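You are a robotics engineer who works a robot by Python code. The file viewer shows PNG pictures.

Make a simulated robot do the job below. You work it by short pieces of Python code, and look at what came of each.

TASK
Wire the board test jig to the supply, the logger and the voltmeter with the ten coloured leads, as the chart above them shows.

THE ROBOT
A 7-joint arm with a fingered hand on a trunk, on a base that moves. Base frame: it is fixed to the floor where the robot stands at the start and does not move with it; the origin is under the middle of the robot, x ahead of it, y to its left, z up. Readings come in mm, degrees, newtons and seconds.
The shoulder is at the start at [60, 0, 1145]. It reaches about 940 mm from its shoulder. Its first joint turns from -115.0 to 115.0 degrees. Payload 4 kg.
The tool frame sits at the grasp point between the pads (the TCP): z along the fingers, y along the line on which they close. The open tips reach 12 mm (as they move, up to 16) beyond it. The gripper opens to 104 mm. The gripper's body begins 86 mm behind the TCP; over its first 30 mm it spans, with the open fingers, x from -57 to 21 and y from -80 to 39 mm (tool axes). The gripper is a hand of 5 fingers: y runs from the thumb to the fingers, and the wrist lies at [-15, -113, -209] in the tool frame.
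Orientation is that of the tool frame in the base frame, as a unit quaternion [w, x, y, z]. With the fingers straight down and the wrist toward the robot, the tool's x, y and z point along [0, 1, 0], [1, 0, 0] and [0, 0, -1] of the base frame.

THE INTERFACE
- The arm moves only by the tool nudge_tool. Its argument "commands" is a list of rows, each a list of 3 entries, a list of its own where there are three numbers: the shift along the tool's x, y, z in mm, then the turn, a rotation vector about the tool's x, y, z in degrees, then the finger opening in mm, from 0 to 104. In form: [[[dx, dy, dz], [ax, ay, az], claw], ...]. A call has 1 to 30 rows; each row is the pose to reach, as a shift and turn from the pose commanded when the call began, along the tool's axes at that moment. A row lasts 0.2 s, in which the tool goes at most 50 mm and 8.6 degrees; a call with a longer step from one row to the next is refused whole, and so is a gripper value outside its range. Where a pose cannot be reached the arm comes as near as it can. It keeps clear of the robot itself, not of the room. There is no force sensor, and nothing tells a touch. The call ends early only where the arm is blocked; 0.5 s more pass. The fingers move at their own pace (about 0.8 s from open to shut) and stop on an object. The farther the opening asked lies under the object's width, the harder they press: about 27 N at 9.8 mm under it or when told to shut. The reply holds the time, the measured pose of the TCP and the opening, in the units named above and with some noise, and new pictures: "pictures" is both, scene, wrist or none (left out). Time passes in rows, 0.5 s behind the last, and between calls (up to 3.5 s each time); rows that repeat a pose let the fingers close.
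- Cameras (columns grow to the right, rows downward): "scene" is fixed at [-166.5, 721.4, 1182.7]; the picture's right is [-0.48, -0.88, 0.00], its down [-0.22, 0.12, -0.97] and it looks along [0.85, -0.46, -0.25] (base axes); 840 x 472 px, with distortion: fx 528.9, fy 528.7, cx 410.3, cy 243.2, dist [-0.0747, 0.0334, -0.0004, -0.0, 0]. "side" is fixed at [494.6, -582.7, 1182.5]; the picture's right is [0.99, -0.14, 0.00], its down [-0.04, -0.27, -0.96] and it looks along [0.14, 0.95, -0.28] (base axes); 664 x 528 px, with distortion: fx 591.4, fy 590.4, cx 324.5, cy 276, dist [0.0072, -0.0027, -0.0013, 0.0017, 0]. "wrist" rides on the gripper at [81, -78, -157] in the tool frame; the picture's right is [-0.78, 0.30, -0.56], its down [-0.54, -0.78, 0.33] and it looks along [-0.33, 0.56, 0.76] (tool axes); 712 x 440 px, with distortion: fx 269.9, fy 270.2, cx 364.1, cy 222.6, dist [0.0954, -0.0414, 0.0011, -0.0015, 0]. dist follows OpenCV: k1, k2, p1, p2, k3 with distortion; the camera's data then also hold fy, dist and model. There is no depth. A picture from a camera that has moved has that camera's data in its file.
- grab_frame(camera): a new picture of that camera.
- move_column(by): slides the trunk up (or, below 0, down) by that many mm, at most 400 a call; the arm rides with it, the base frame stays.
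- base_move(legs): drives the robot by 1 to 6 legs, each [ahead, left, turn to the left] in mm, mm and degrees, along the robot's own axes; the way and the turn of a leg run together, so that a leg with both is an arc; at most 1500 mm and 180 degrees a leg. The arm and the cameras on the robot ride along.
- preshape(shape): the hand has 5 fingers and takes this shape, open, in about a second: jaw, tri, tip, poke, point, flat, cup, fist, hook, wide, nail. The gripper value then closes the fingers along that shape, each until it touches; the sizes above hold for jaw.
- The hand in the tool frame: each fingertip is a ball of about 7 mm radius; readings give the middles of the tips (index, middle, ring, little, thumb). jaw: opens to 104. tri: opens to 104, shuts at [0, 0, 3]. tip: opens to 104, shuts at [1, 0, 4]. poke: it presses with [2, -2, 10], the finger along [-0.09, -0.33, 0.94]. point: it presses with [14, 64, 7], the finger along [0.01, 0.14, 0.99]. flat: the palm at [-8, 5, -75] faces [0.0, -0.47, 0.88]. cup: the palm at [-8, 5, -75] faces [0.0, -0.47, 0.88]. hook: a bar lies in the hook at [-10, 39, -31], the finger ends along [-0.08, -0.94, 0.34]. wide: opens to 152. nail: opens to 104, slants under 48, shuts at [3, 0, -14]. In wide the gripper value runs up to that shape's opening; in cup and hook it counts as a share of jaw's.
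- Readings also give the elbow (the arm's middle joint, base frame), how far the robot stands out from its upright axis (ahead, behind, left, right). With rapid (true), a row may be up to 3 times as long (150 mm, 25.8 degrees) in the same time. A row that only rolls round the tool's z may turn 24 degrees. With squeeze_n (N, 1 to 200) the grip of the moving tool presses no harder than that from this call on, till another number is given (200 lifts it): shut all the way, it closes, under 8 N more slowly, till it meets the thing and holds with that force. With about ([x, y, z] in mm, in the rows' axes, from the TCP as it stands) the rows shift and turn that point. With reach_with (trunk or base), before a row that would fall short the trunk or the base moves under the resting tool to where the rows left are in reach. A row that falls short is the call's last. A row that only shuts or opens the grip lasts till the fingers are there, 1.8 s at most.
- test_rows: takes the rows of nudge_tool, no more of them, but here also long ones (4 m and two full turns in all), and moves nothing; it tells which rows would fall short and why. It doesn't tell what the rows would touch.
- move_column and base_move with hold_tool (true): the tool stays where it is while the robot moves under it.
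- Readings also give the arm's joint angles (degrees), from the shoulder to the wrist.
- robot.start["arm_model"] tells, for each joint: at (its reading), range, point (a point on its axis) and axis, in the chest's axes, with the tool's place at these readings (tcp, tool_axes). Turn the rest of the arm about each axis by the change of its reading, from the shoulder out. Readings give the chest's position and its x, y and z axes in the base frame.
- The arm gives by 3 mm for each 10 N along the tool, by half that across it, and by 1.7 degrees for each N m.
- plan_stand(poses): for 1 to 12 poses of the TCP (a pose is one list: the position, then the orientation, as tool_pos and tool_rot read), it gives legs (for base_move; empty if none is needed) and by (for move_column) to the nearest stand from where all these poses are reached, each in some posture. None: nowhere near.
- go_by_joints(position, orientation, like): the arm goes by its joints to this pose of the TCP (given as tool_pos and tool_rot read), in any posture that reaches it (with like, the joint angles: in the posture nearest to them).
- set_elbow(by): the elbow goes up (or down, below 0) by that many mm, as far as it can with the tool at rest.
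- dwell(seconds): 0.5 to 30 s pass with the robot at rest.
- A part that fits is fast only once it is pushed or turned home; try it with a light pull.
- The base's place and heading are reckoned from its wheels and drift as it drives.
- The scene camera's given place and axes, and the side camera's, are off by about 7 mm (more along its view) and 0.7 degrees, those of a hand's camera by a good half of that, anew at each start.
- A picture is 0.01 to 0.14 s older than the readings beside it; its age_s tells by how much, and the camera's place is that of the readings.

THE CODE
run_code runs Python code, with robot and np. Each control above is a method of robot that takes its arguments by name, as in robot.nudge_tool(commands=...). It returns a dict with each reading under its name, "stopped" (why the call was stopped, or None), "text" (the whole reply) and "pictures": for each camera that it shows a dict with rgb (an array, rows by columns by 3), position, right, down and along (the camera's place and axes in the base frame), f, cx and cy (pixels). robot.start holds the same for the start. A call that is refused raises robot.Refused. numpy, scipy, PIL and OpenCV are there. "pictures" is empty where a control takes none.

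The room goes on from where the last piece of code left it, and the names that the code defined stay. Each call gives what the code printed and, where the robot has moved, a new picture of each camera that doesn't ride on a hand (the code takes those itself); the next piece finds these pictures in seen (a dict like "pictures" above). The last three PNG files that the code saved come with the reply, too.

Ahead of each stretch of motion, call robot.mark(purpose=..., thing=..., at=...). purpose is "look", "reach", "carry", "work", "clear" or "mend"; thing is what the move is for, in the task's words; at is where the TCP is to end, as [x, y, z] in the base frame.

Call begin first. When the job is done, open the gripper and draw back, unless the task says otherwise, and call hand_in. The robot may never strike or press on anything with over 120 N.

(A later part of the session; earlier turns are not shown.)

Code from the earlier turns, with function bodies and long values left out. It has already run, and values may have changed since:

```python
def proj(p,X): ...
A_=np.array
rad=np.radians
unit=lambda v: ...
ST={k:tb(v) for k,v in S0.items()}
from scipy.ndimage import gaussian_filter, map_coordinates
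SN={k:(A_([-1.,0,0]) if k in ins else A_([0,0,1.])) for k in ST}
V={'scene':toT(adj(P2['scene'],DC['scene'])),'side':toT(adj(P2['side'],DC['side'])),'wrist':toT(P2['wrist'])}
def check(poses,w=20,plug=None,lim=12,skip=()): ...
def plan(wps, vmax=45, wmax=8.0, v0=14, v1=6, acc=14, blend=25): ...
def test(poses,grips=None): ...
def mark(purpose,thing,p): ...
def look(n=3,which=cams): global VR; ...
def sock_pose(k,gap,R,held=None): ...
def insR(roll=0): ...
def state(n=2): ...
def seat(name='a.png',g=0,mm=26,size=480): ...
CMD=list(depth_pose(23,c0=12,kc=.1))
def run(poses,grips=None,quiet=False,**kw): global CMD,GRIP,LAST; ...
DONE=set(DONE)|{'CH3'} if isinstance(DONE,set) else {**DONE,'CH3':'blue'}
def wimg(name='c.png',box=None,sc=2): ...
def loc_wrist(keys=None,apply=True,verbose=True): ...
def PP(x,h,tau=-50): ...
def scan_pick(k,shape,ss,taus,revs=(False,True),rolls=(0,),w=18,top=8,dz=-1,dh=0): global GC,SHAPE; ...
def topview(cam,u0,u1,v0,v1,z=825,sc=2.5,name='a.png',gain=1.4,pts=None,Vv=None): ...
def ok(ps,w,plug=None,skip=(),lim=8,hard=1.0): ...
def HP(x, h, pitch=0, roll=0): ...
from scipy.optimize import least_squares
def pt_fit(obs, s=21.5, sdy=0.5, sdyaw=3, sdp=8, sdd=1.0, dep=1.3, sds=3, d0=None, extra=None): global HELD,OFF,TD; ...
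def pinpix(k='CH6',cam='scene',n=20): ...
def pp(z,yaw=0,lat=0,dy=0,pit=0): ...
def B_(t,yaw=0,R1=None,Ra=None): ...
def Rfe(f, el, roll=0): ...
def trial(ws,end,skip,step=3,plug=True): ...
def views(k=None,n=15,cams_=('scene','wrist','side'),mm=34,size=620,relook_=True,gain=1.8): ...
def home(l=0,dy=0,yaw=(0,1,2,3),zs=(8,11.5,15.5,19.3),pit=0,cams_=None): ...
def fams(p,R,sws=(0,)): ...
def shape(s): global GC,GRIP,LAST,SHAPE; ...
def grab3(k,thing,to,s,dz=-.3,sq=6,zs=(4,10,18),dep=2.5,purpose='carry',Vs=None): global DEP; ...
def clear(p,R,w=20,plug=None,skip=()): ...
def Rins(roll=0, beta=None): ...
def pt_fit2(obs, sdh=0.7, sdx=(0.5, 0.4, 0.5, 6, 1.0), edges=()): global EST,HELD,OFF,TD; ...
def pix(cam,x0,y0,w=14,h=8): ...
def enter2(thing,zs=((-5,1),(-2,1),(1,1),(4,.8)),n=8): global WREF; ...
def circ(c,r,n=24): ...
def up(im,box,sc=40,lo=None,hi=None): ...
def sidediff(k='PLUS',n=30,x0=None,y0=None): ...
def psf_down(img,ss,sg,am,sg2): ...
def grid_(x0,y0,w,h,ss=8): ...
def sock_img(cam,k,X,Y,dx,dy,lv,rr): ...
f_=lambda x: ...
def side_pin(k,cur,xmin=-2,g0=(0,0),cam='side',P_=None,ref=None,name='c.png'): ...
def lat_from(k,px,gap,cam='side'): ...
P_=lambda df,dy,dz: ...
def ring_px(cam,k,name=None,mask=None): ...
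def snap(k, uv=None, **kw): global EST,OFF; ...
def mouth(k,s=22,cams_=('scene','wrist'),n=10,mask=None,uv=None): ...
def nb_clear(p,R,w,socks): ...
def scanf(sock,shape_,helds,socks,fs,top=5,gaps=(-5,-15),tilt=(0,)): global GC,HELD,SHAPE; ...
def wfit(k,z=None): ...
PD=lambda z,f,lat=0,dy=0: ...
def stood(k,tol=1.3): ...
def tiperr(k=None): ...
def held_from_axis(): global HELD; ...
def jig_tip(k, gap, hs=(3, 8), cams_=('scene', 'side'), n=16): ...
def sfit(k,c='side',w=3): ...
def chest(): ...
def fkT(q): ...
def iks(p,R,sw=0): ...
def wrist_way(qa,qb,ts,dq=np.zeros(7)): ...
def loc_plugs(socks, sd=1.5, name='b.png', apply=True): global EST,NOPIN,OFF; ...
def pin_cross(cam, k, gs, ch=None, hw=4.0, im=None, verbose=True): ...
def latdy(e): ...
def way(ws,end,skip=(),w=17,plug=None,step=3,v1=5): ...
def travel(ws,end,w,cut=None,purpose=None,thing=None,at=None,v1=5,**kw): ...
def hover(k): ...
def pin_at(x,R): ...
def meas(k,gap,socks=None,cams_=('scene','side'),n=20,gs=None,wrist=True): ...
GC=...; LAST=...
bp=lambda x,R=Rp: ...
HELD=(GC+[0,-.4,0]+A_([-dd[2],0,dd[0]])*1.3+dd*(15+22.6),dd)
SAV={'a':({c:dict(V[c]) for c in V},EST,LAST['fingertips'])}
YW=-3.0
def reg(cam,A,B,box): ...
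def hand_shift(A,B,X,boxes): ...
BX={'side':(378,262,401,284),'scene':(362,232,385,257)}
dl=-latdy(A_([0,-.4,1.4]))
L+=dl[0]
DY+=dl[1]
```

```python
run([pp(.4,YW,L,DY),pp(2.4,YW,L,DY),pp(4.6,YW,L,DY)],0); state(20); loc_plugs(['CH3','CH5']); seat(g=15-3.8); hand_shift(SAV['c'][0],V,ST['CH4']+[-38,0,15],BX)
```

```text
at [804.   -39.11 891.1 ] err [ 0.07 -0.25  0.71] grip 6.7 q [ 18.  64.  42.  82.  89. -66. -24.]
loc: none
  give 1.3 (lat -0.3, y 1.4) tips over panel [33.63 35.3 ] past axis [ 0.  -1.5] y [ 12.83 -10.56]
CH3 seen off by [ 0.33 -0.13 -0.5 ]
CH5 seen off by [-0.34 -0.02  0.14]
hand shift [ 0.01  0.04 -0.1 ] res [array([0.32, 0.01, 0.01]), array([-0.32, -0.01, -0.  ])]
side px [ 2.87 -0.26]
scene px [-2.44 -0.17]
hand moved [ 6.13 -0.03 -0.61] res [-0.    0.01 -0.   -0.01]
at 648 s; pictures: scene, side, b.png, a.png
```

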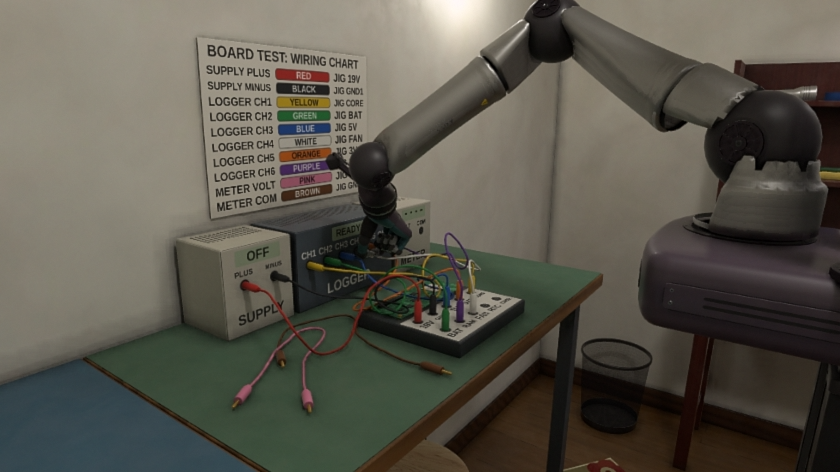

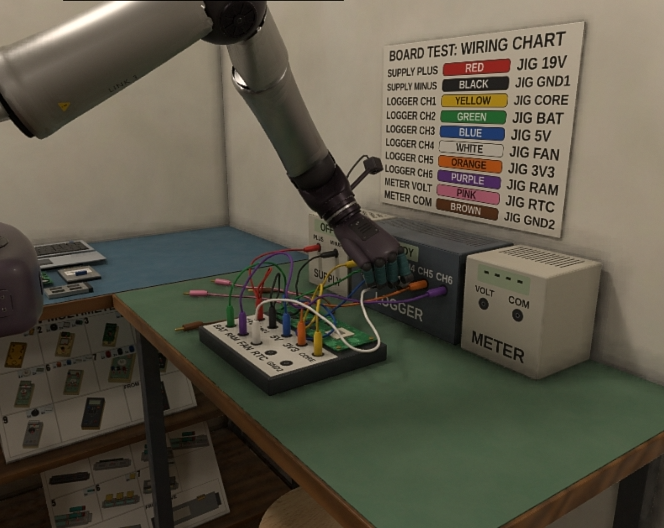

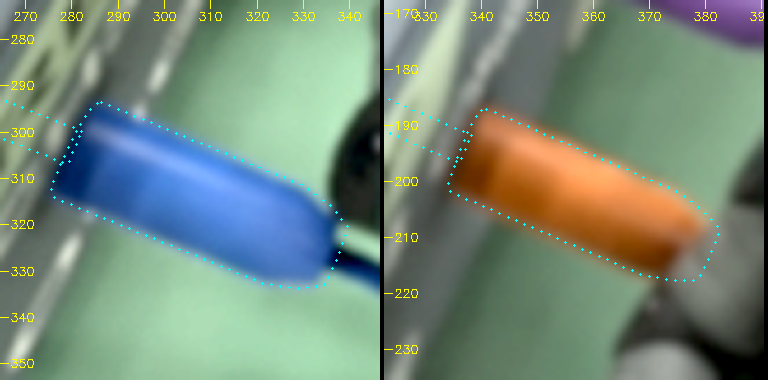

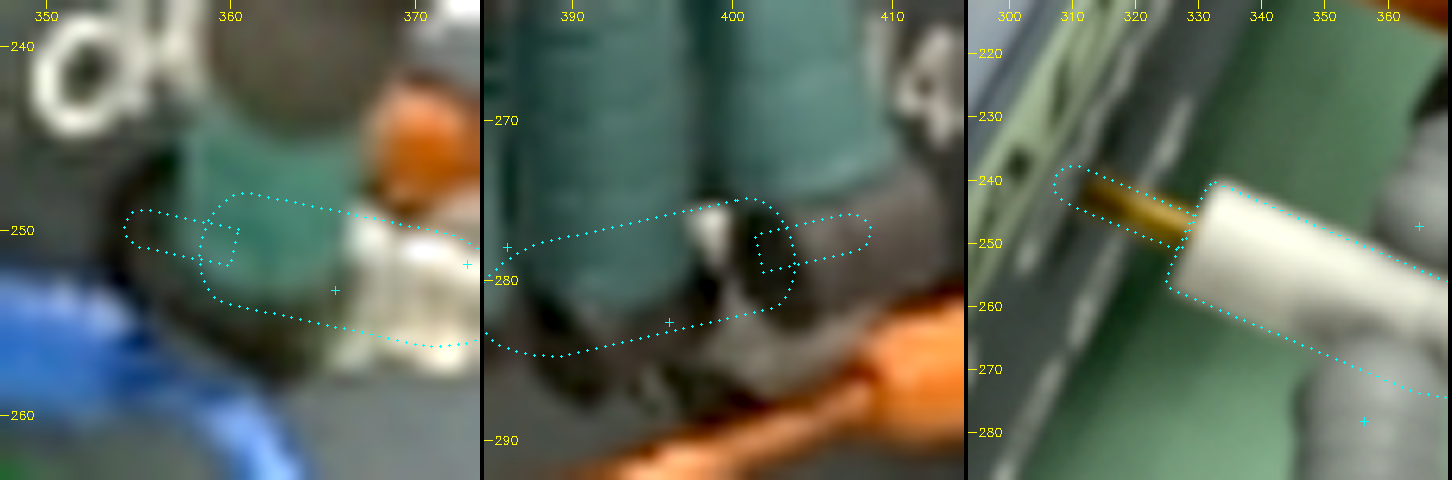

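```python
L-=.5
home(L,DY,yaw=(-2.3,-1.4,-.5,.3),zs=(7.5,11.5,15.5,19.5)); loc_plugs(['CH2','CH3','CH5','CH6'],apply=False)
```

```text
at [815.86 -39.89 892.5 ] err [-2.97 -0.85  1.62] grip 6.0 q [ 16.  66.  42.  77.  91. -69. -24.]
loc: none
  give 4.0 (lat -1.0, y 2.1) tips over panel [22.13 27.04] past axis [-2.79 -2.19] y [10.86 -8.15]
CH2 seen off by [ 0.12 -0.58 -1.22]
CH3 seen off by [ 0.88 -0.02 -0.31]
CH5 seen off by [ 0.55 -0.85  0.65]
CH6 seen off by [ 0.87 -0.81  0.09]
hand shift [-0.65  0.45 -0.62] res [array([-0.42, -0.32, -0.01]), array([ 0.29,  0.54, -0.1 ]), array([-0.09, -0.29,  0.2 ]), array([ 0.25,  0.06, -0.07])]
at 649 s; pictures: scene, side, a.png, b.png
```

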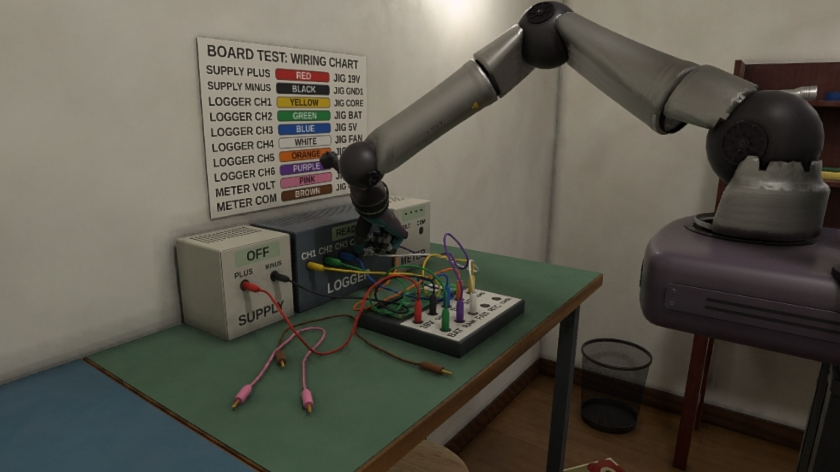

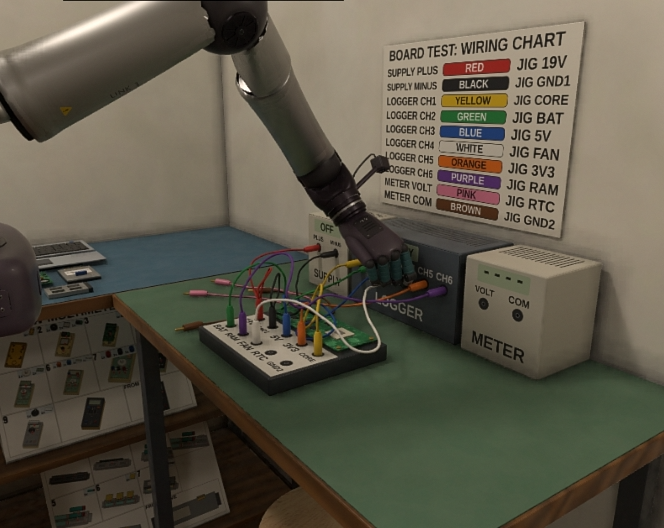

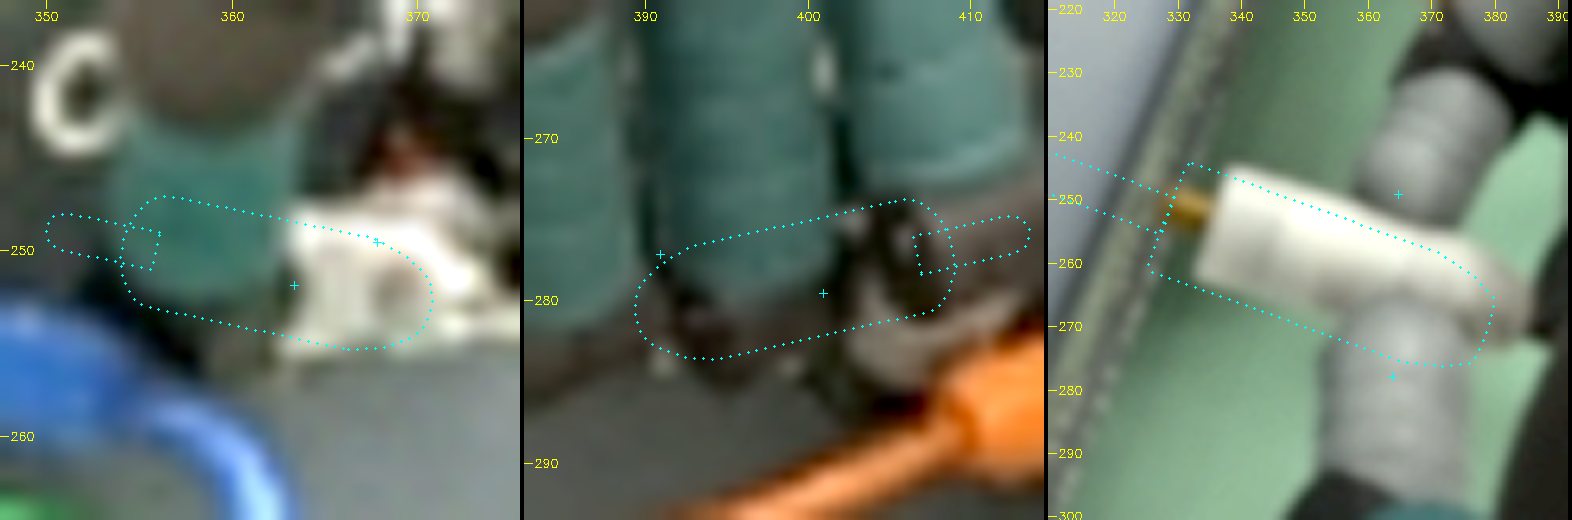

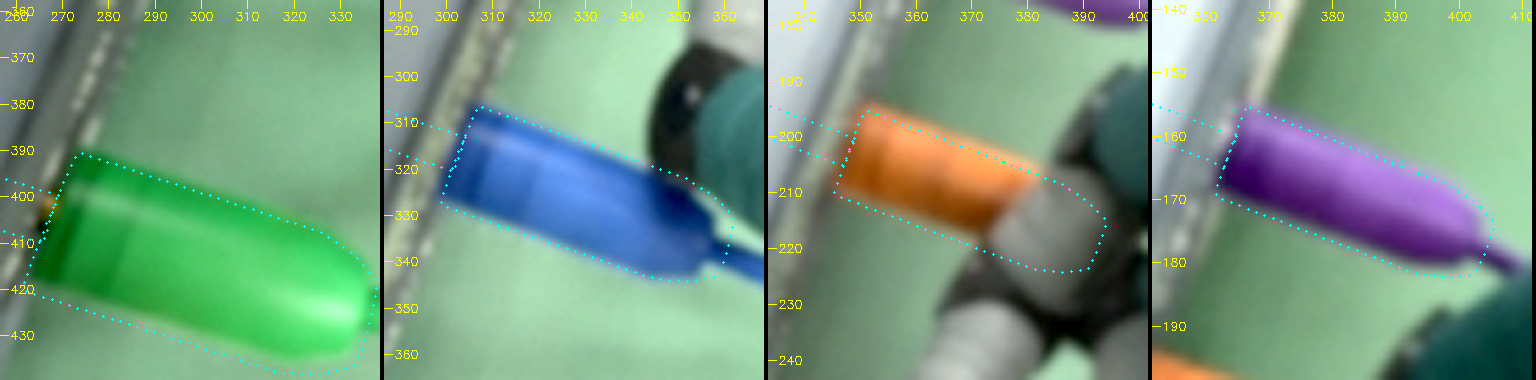

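```python
DY-=1.2
run([pp(18.5,1.6,L,DY),pp(20,2.6,L,DY),pp(22.3,3.2,L,DY)],0); state(12); loc_plugs(['CH3','CH5','CH6']); seat()
```

```text
at [818.44 -39.15 892.  ] err [-3.17 -1.17  1.05] grip 6.0 q [ 15.  67.  42.  74.  92. -71. -24.]
loc: none
  give 4.2 (lat -1.2, y 2.4) tips over panel [19.94 23.84] past axis [-2.99 -2.47] y [ 9.88 -9.4 ]
CH3 seen off by [-1.3   0.81 -0.07]
CH5 seen off by [-1.3  -0.58  0.47]
CH6 seen off by [-0.25 -0.58  0.27]
hand shift [ 0.73 -0.88 -2.12] res [array([-0.33,  0.24,  0.  ]), array([-0.36, -0.27,  0.21]), array([ 0.67,  0.06, -0.13])]
at 650 s; pictures: scene, side, b.png, a.png
```

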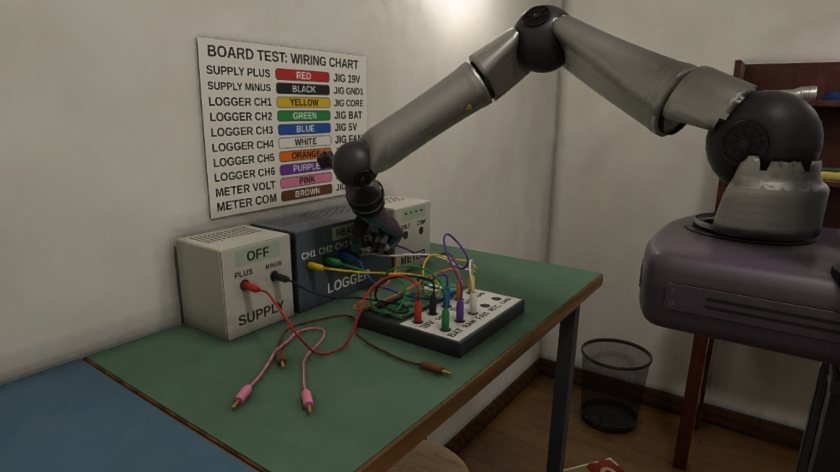

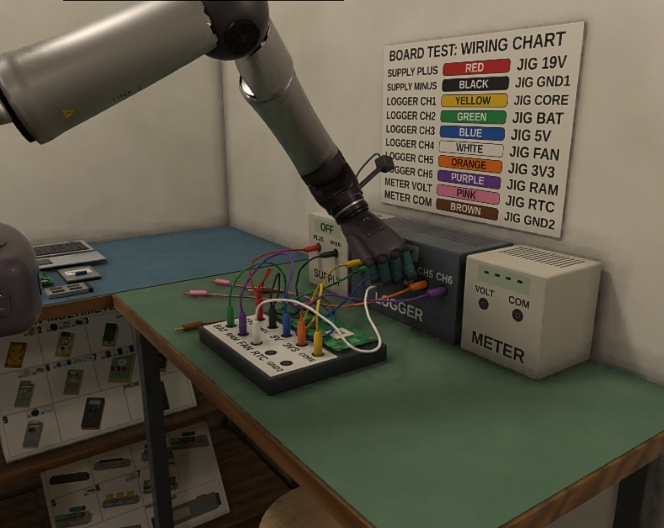

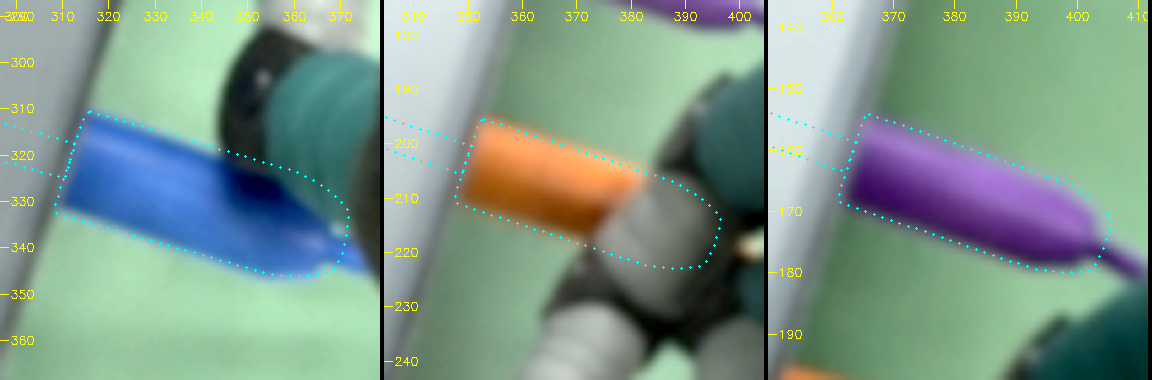

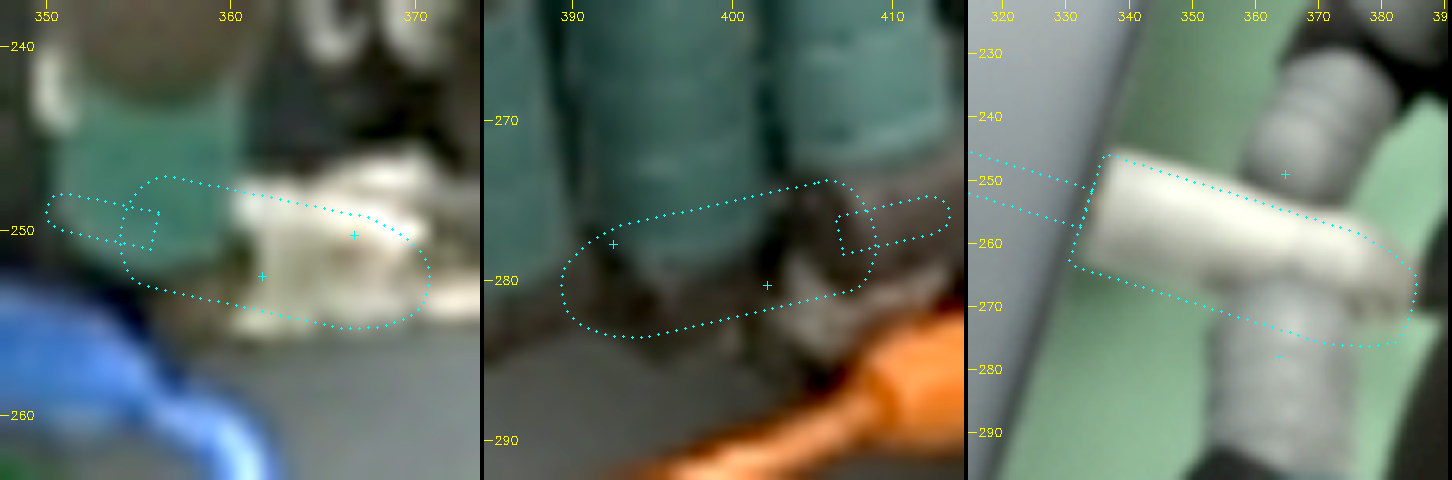

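```python
DY-=.6
run([pp(23.4,3.2,L,DY),pp(24.4,3.2,L,DY)],0); state(12); seat(); wimg('c.png',(270,130,440,370),5)
```

```text
at [818.58 -39.55 892.7 ] err [-5.13 -2.17  1.71] grip 6.1 q [ 15.  67.  42.  74.  92. -71. -24.]
loc: none
  give 5.7 (lat -1.1, y 2.9) tips over panel [19.35 21.31] past axis [-2.82 -1.97] y [ 9.68 -9.3 ]
at 651 s; pictures: scene, side, a.png, c.png
```

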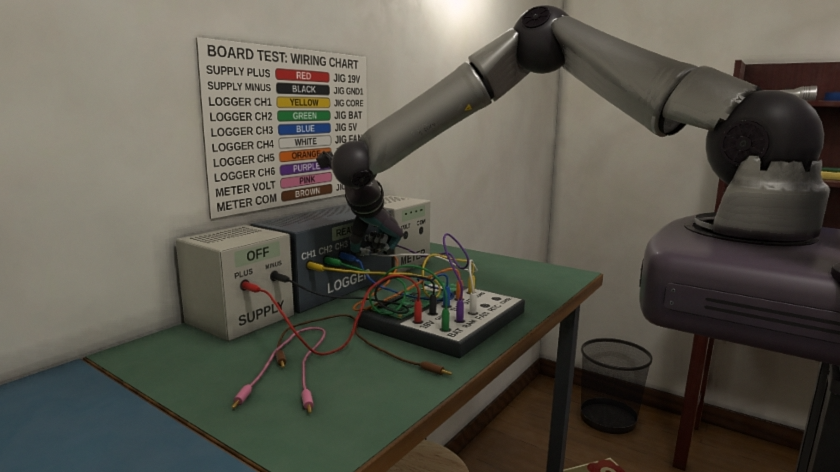

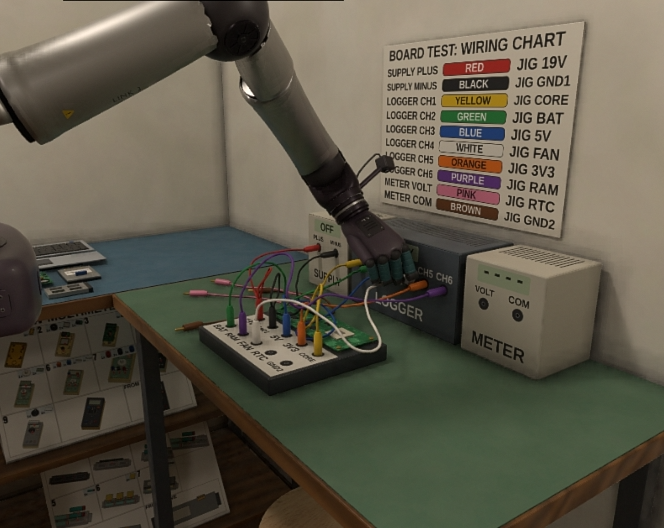

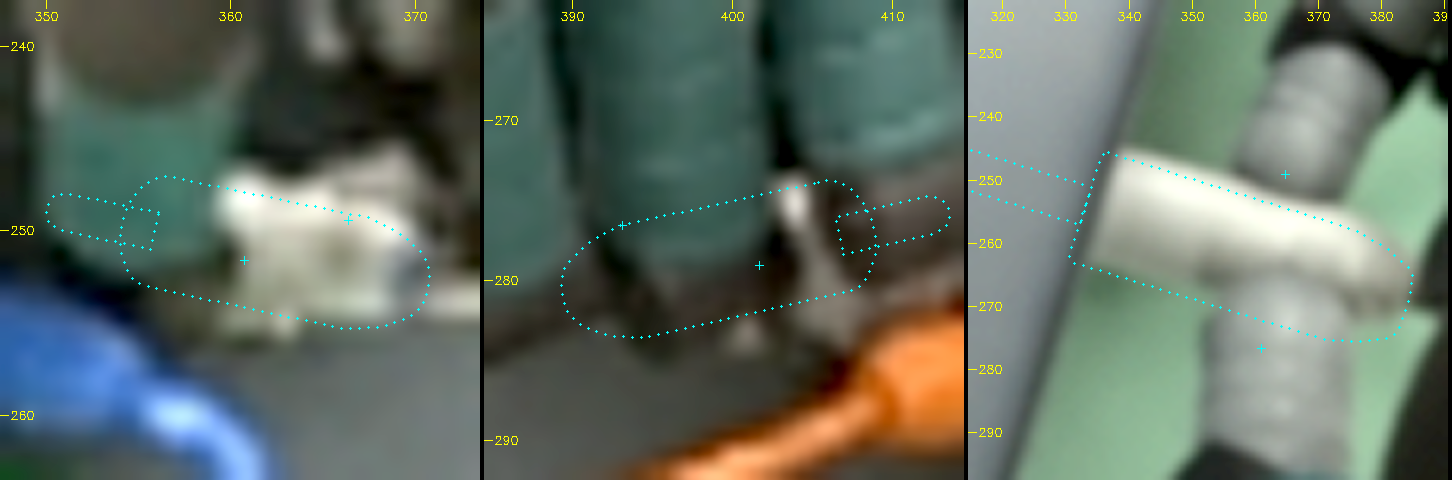

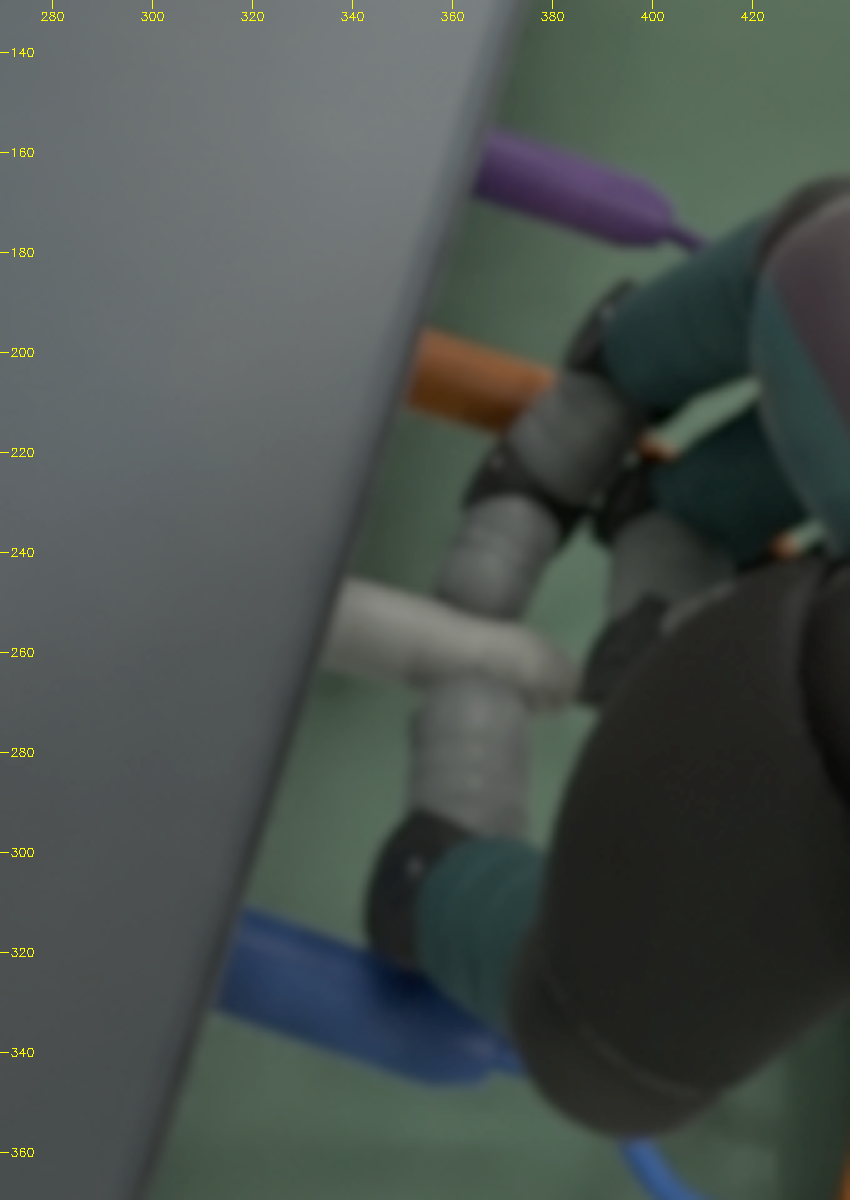

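```python
run([pp(20,2.2,L,DY+.5),pp(16.8,1,L,DY+1),pp(14.6,0,L,DY+1.2)],0); state(14); loc_plugs(['CH2','CH3','CH6']); seat(); wimg('c.png',(250,130,440,440),4)
```

```text
at [814.55 -38.47 892.5 ] err [ 0.62 -0.04  1.58] grip 5.1 q [ 17.  65.  42.  78.  90. -68. -24.]
loc: none
  give 0.0 (lat -0.2, y 0.5) tips over panel [22.22 22.21] past axis [-0.97 -2.84] y [  9.46 -11.13]
CH2 seen off by [-1.18  0.02 -1.06]
CH3 seen off by [-0.57  1.37 -0.26]
CH6 seen off by [-0.25 -0.44 -0.19]
hand shift [ 0.6  -0.54 -0.42] res [array([-0.5 , -0.65, -0.03]), array([ 0.07,  0.92, -0.15]), array([ 0.41, -0.24,  0.2 ])]
at 652 s; pictures: scene, side, b.png, a.png, c.png
```

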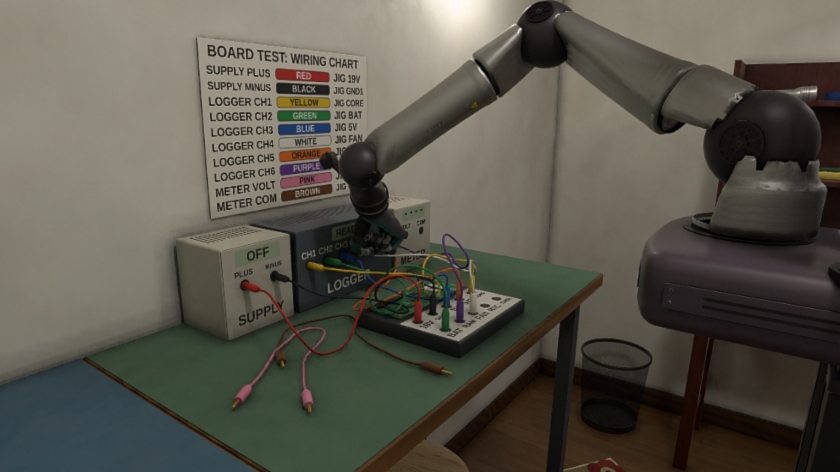

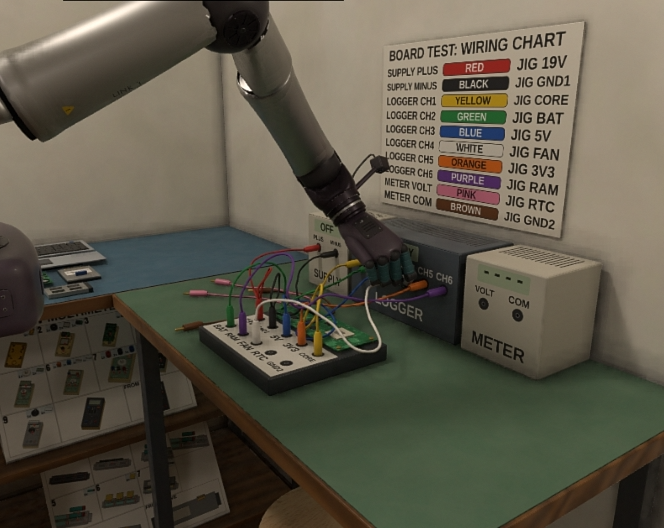

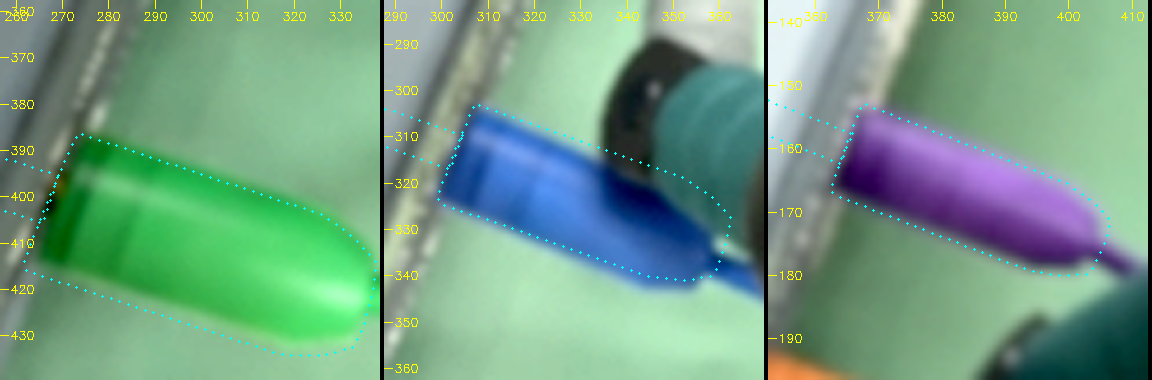

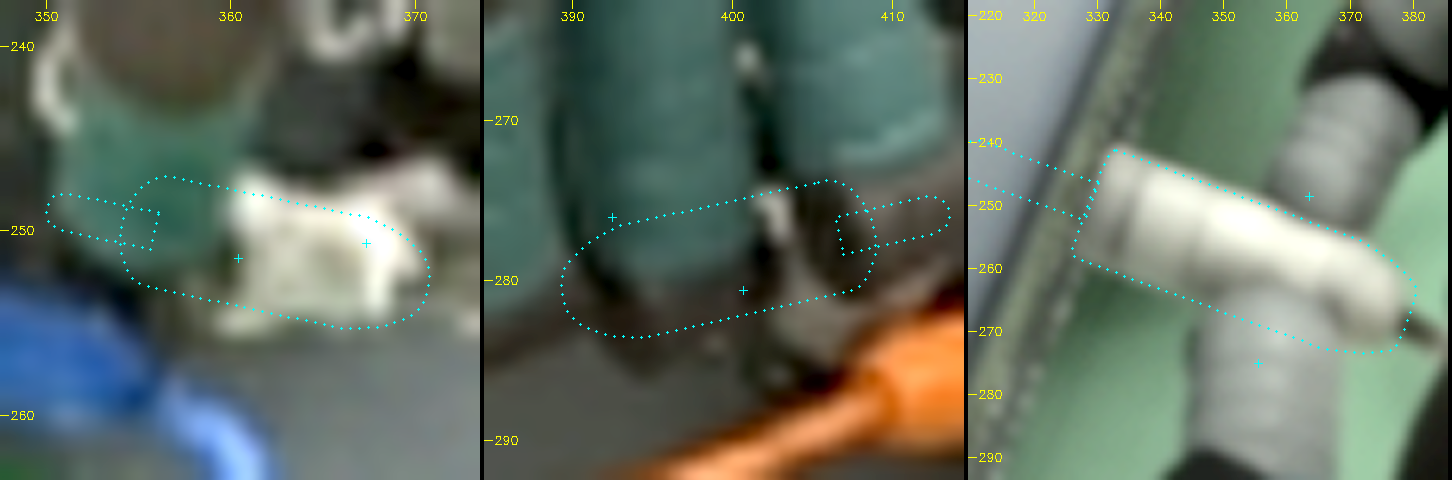

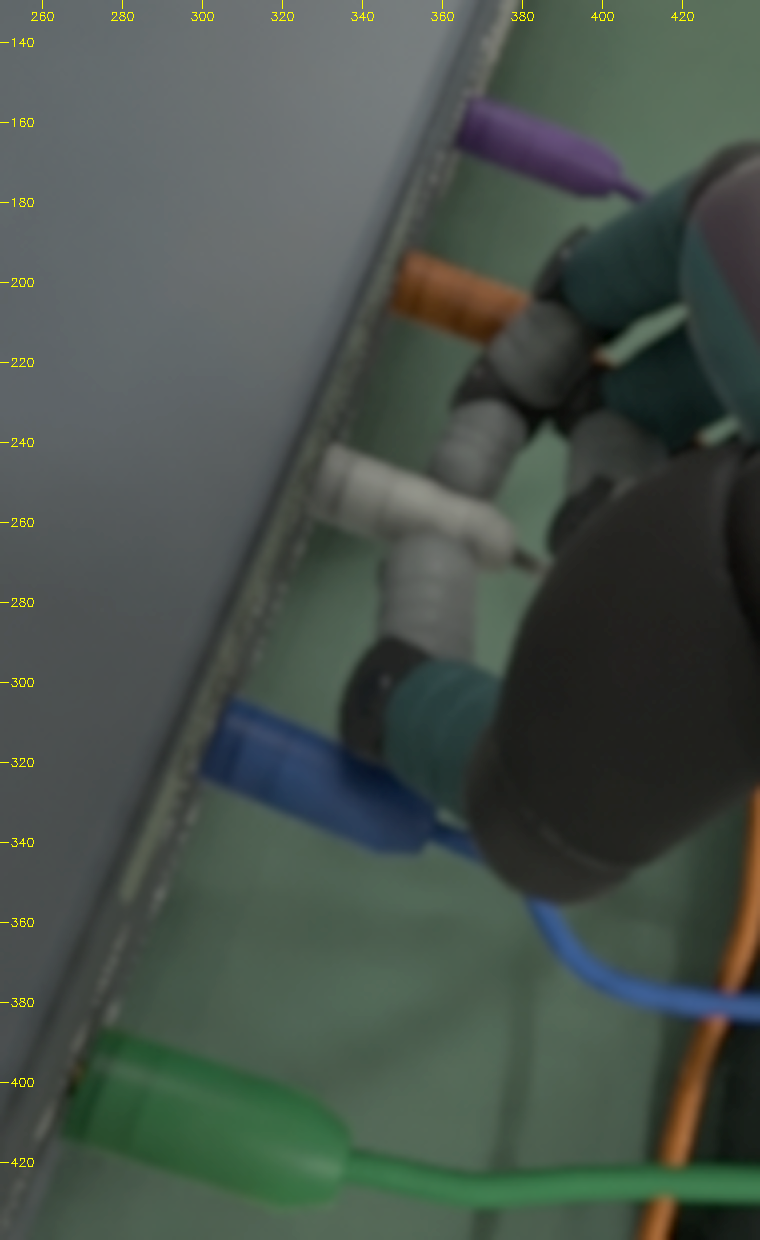

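```python
DONE['CH4']='white'
look(30); loc_wrist(verbose=False); wimg('a.png',(250,375,300,430),18)
H0=HELD
for s_ in (27,29,31):
    dd=unit([np.cos(rad(20)),0,np.sin(rad(20))]); HELD=(GC+[0,-.4,0]+A_([-dd[2],0,dd[0]])*1.3+dd*(15+s_),dd)
    for ro in (4,6):
        R=insR(ro); p=sock_pose('CH2',-15,R)[0]; print(s_,ro,'held',nb_clear(p,R,6,['CH1','CH3']),'open',nb_clear(p,R,11,['CH1','CH3']))
HELD=H0
```

```text
loc: none
27 4 held {'CH1': (0.8, 'thumb'), 'CH1cord': (4.1, 'thumb'), 'CH3': (0.1, 'index'), 'CH3cord': (-0.1, 'mid')} open {'CH1': (-0.6, 'thumb'), 'CH1cord': (2.5, 'thumb'), 'CH3': (-1.3, 'index'), 'CH3cord': (-0.1, 'mid')}
27 6 held {'CH1': (1.9, 'thumb'), 'CH1cord': (5.1, 'thumb'), 'CH3': (-0.9, 'index'), 'CH3cord': (-1.3, 'mid')} open {'CH1': (0.5, 'thumb'), 'CH1cord': (3.6, 'thumb'), 'CH3': (-2.4, 'index'), 'CH3cord': (-1.3, 'mid')}
29 4 held {'CH1': (1.4, 'thumb'), 'CH1cord': (3.9, 'thumb'), 'CH3': (0.7, 'index'), 'CH3cord': (0.1, 'mid')} open {'CH1': (0.0, 'thumb'), 'CH1cord': (2.2, 'thumb'), 'CH3': (-0.6, 'index'), 'CH3cord': (0.1, 'mid')}
29 6 held {'CH1': (2.4, 'thumb'), 'CH1cord': (4.9, 'thumb'), 'CH3': (-0.2, 'index'), 'CH3cord': (-1.0, 'mid')} open {'CH1': (1.1, 'thumb'), 'CH1cord': (3.4, 'thumb'), 'CH3': (-1.6, 'index'), 'CH3cord': (-1.0, 'mid')}
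31 4 held {'CH1': (2.3, 'thumb'), 'CH1cord': (3.9, 'thumb'), 'CH3': (1.6, 'index'), 'CH3cord': (-0.2, 'mid')} open {'CH1': (0.9, 'thumb'), 'CH1cord': (2.3, 'thumb'), 'CH3': (0.2, 'index'), 'CH3cord': (-0.2, 'mid')}
31 6 held {'CH1': (3.2, 'thumb'), 'CH1cord': (4.9, 'thumb'), 'CH3': (0.7, 'index'), 'CH3cord': (-1.3, 'mid')} open {'CH1': (2.0, 'thumb'), 'CH1cord': (3.5, 'thumb'), 'CH3': (-0.7, 'index'), 'CH3cord': (-1.3, 'mid')}
at 652 s; pictures: a.png
```

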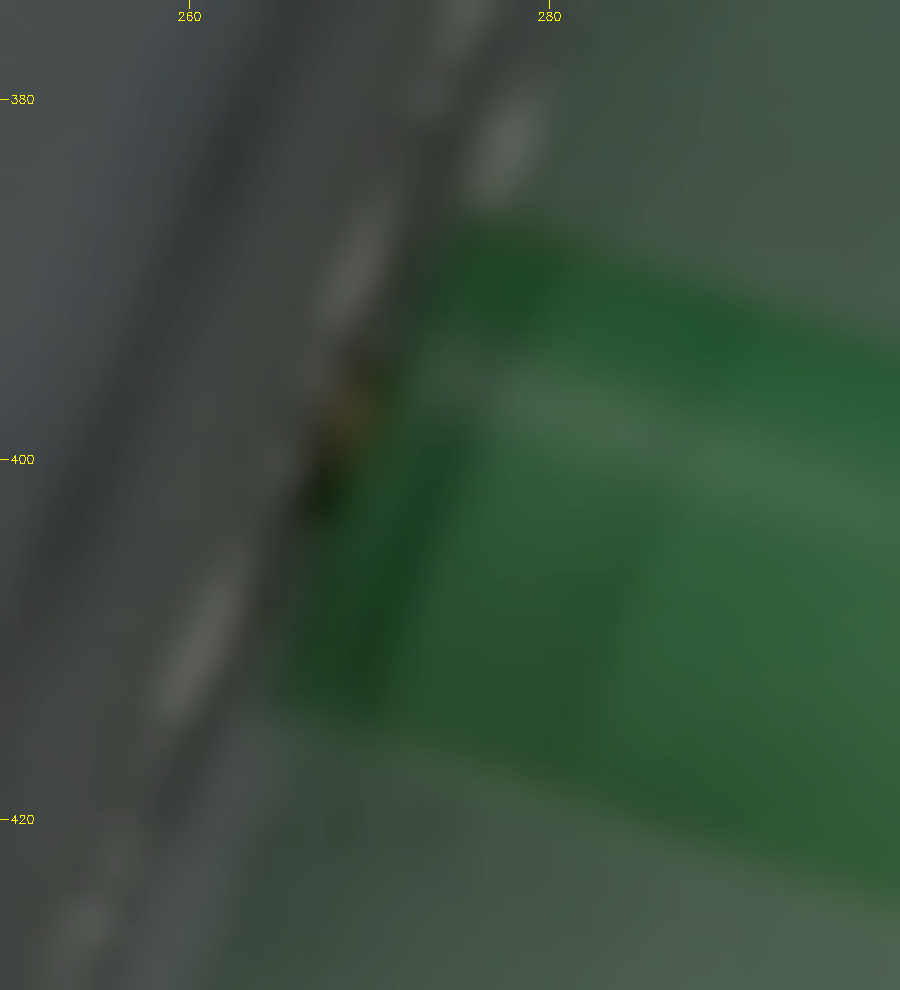

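```python
dd=unit([np.cos(rad(20)),0,np.sin(rad(20))]); HELD=(GC+[0,-.4,0]+A_([-dd[2],0,dd[0]])*1.0+dd*(15+27.5),dd)
Rs=insR(4); g2=sock_pose('CH2',-15+1.3,Rs); c0=CMD; zt=c0[1][:,2]; o=A_([.5,-.3,.6])
hp=(g2[0]-o+[0,0,16],Rs)
rows=[(c0[0]+[.6,0,1.2],c0[1]),(c0[0]+[0,0,5],c0[1]),(c0[0]+[-2,0,14],c0[1])]+plan([(c0[0]+[-2,0,14],c0[1]),(c0[0]+[-5,8,26],c0[1]),(hp[0]+[0,-8,10],Rs),hp],v0=12,v1=5,acc=10,blend=8)
print(len(rows),check(rows[3:],12,None,10),test(rows,12)[:30])
mark('clear','white lead in CH4',rows[2][0]); run(rows[:3],[10.5,11,12],quiet=True); mark('mend','green lead in CH2',g2[0]); run(rows[3:],12)
look(20); loc_wrist(verbose=False); loc_plugs(['CH1','CH2','CH3','CH4','MINUS']); print(EST[0]-CMD[0]); wimg('c.png',(120,110,440,440),4)
```

```text
9 {('CH2', 'index'): (7.0, 5), ('CH3', 'index'): (8.3, 5), ('CH2', 'thumb'): (9.6, 5)} every row is in reach
fingerti
at [809.03  45.87 907.6 ] err [-0.4  -0.02  1.31] grip 12.4 q [  9.  65.  44.  75.  94. -74. -24.]
loc: none
CH1 seen off by [ 0.05  0.5  -0.37]
CH2 seen off by [-1.13  0.32 -0.14]
CH3 seen off by [-0.41  0.58 -0.34]
CH4 seen off by [ 0.82  0.02 -0.03]
MINUS seen off by [0. 0. 0.]
hand shift [ 0.14 -0.29  0.26] res [array([ 0.19,  0.23, -0.04]), array([-1.  ,  0.  ,  0.04]), array([-0.28,  0.26, -0.14]), array([ 0.95, -0.28,  0.2 ]), array([ 0.13, -0.19, -0.06])]
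[-0.03 -0.74  1.32]
at 655 s; pictures: scene, side, b.png, c.png
```

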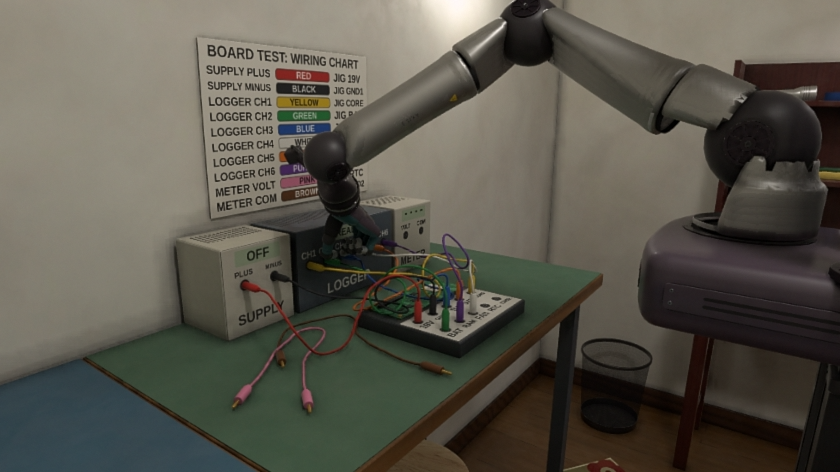

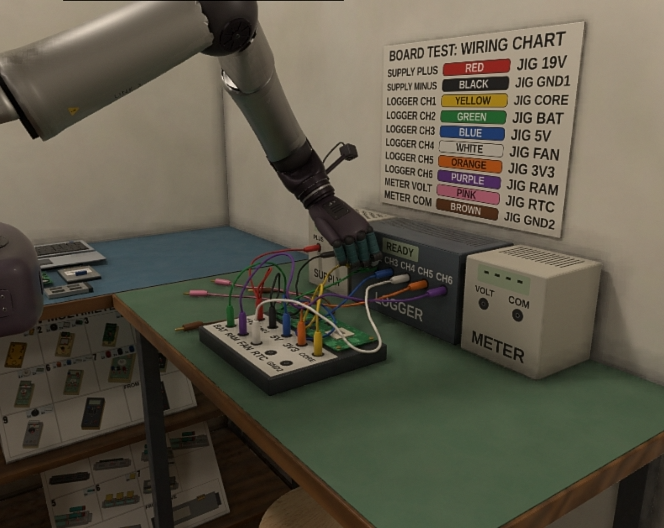

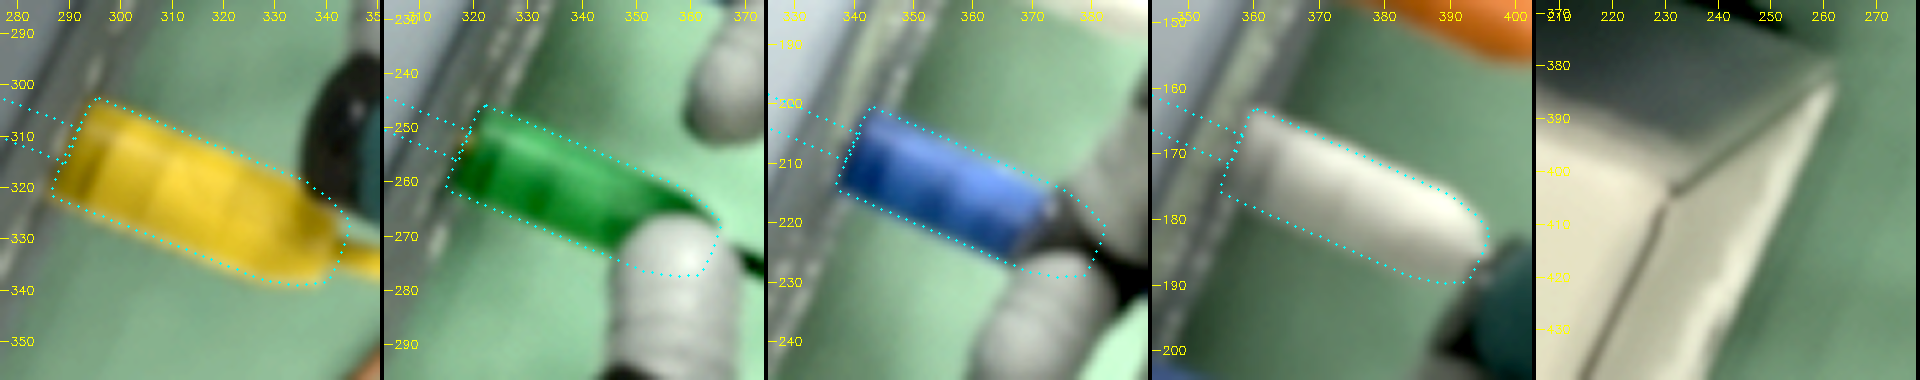

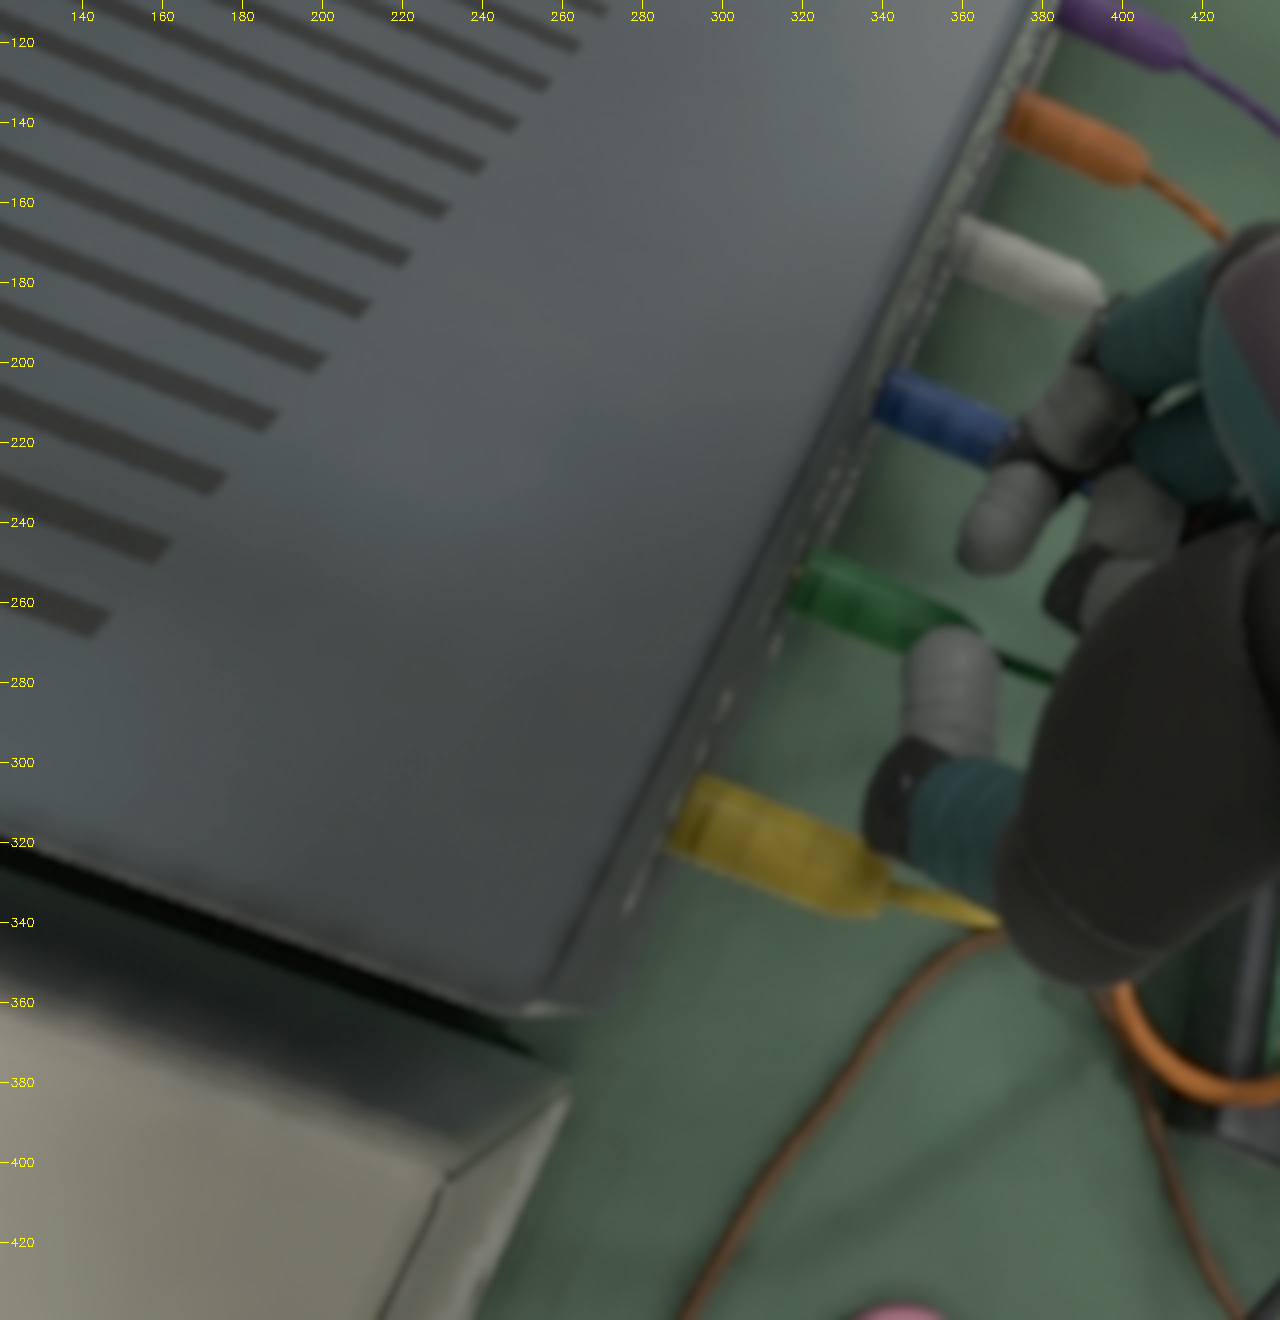

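```python
OFF=EST[0]-CMD[0]; g=(g2[0]-OFF+[0,.3,.3],Rs); AK='CH2'; AL=(g[0]-A_([13.7,0,0]),Rs); OFF0=OFF.copy()
run([(g[0]+[0,0,8],Rs),(g[0]+[0,0,2.5],Rs),g],12,quiet=True); run([g],0,squeeze_n=22,quiet=True)
run([pp(16,.4),pp(18.3,1),pp(20,1.4)],0); state(16); seat(); wimg('c.png',(270,190,400,350),7)
```

```text
at [813.45  46.49 892.5 ] err [-2.81 -0.08  2.63] grip 7.8 q [  8.  68.  43.  72.  94. -74. -24.]
loc: none
  give 2.7 (lat -0.6, y -0.8) tips over panel [25.06 27.35] past axis [-1.73 -2.83] y [  9.22 -11.94]
at 659 s; pictures: scene, side, a.png, c.png
```

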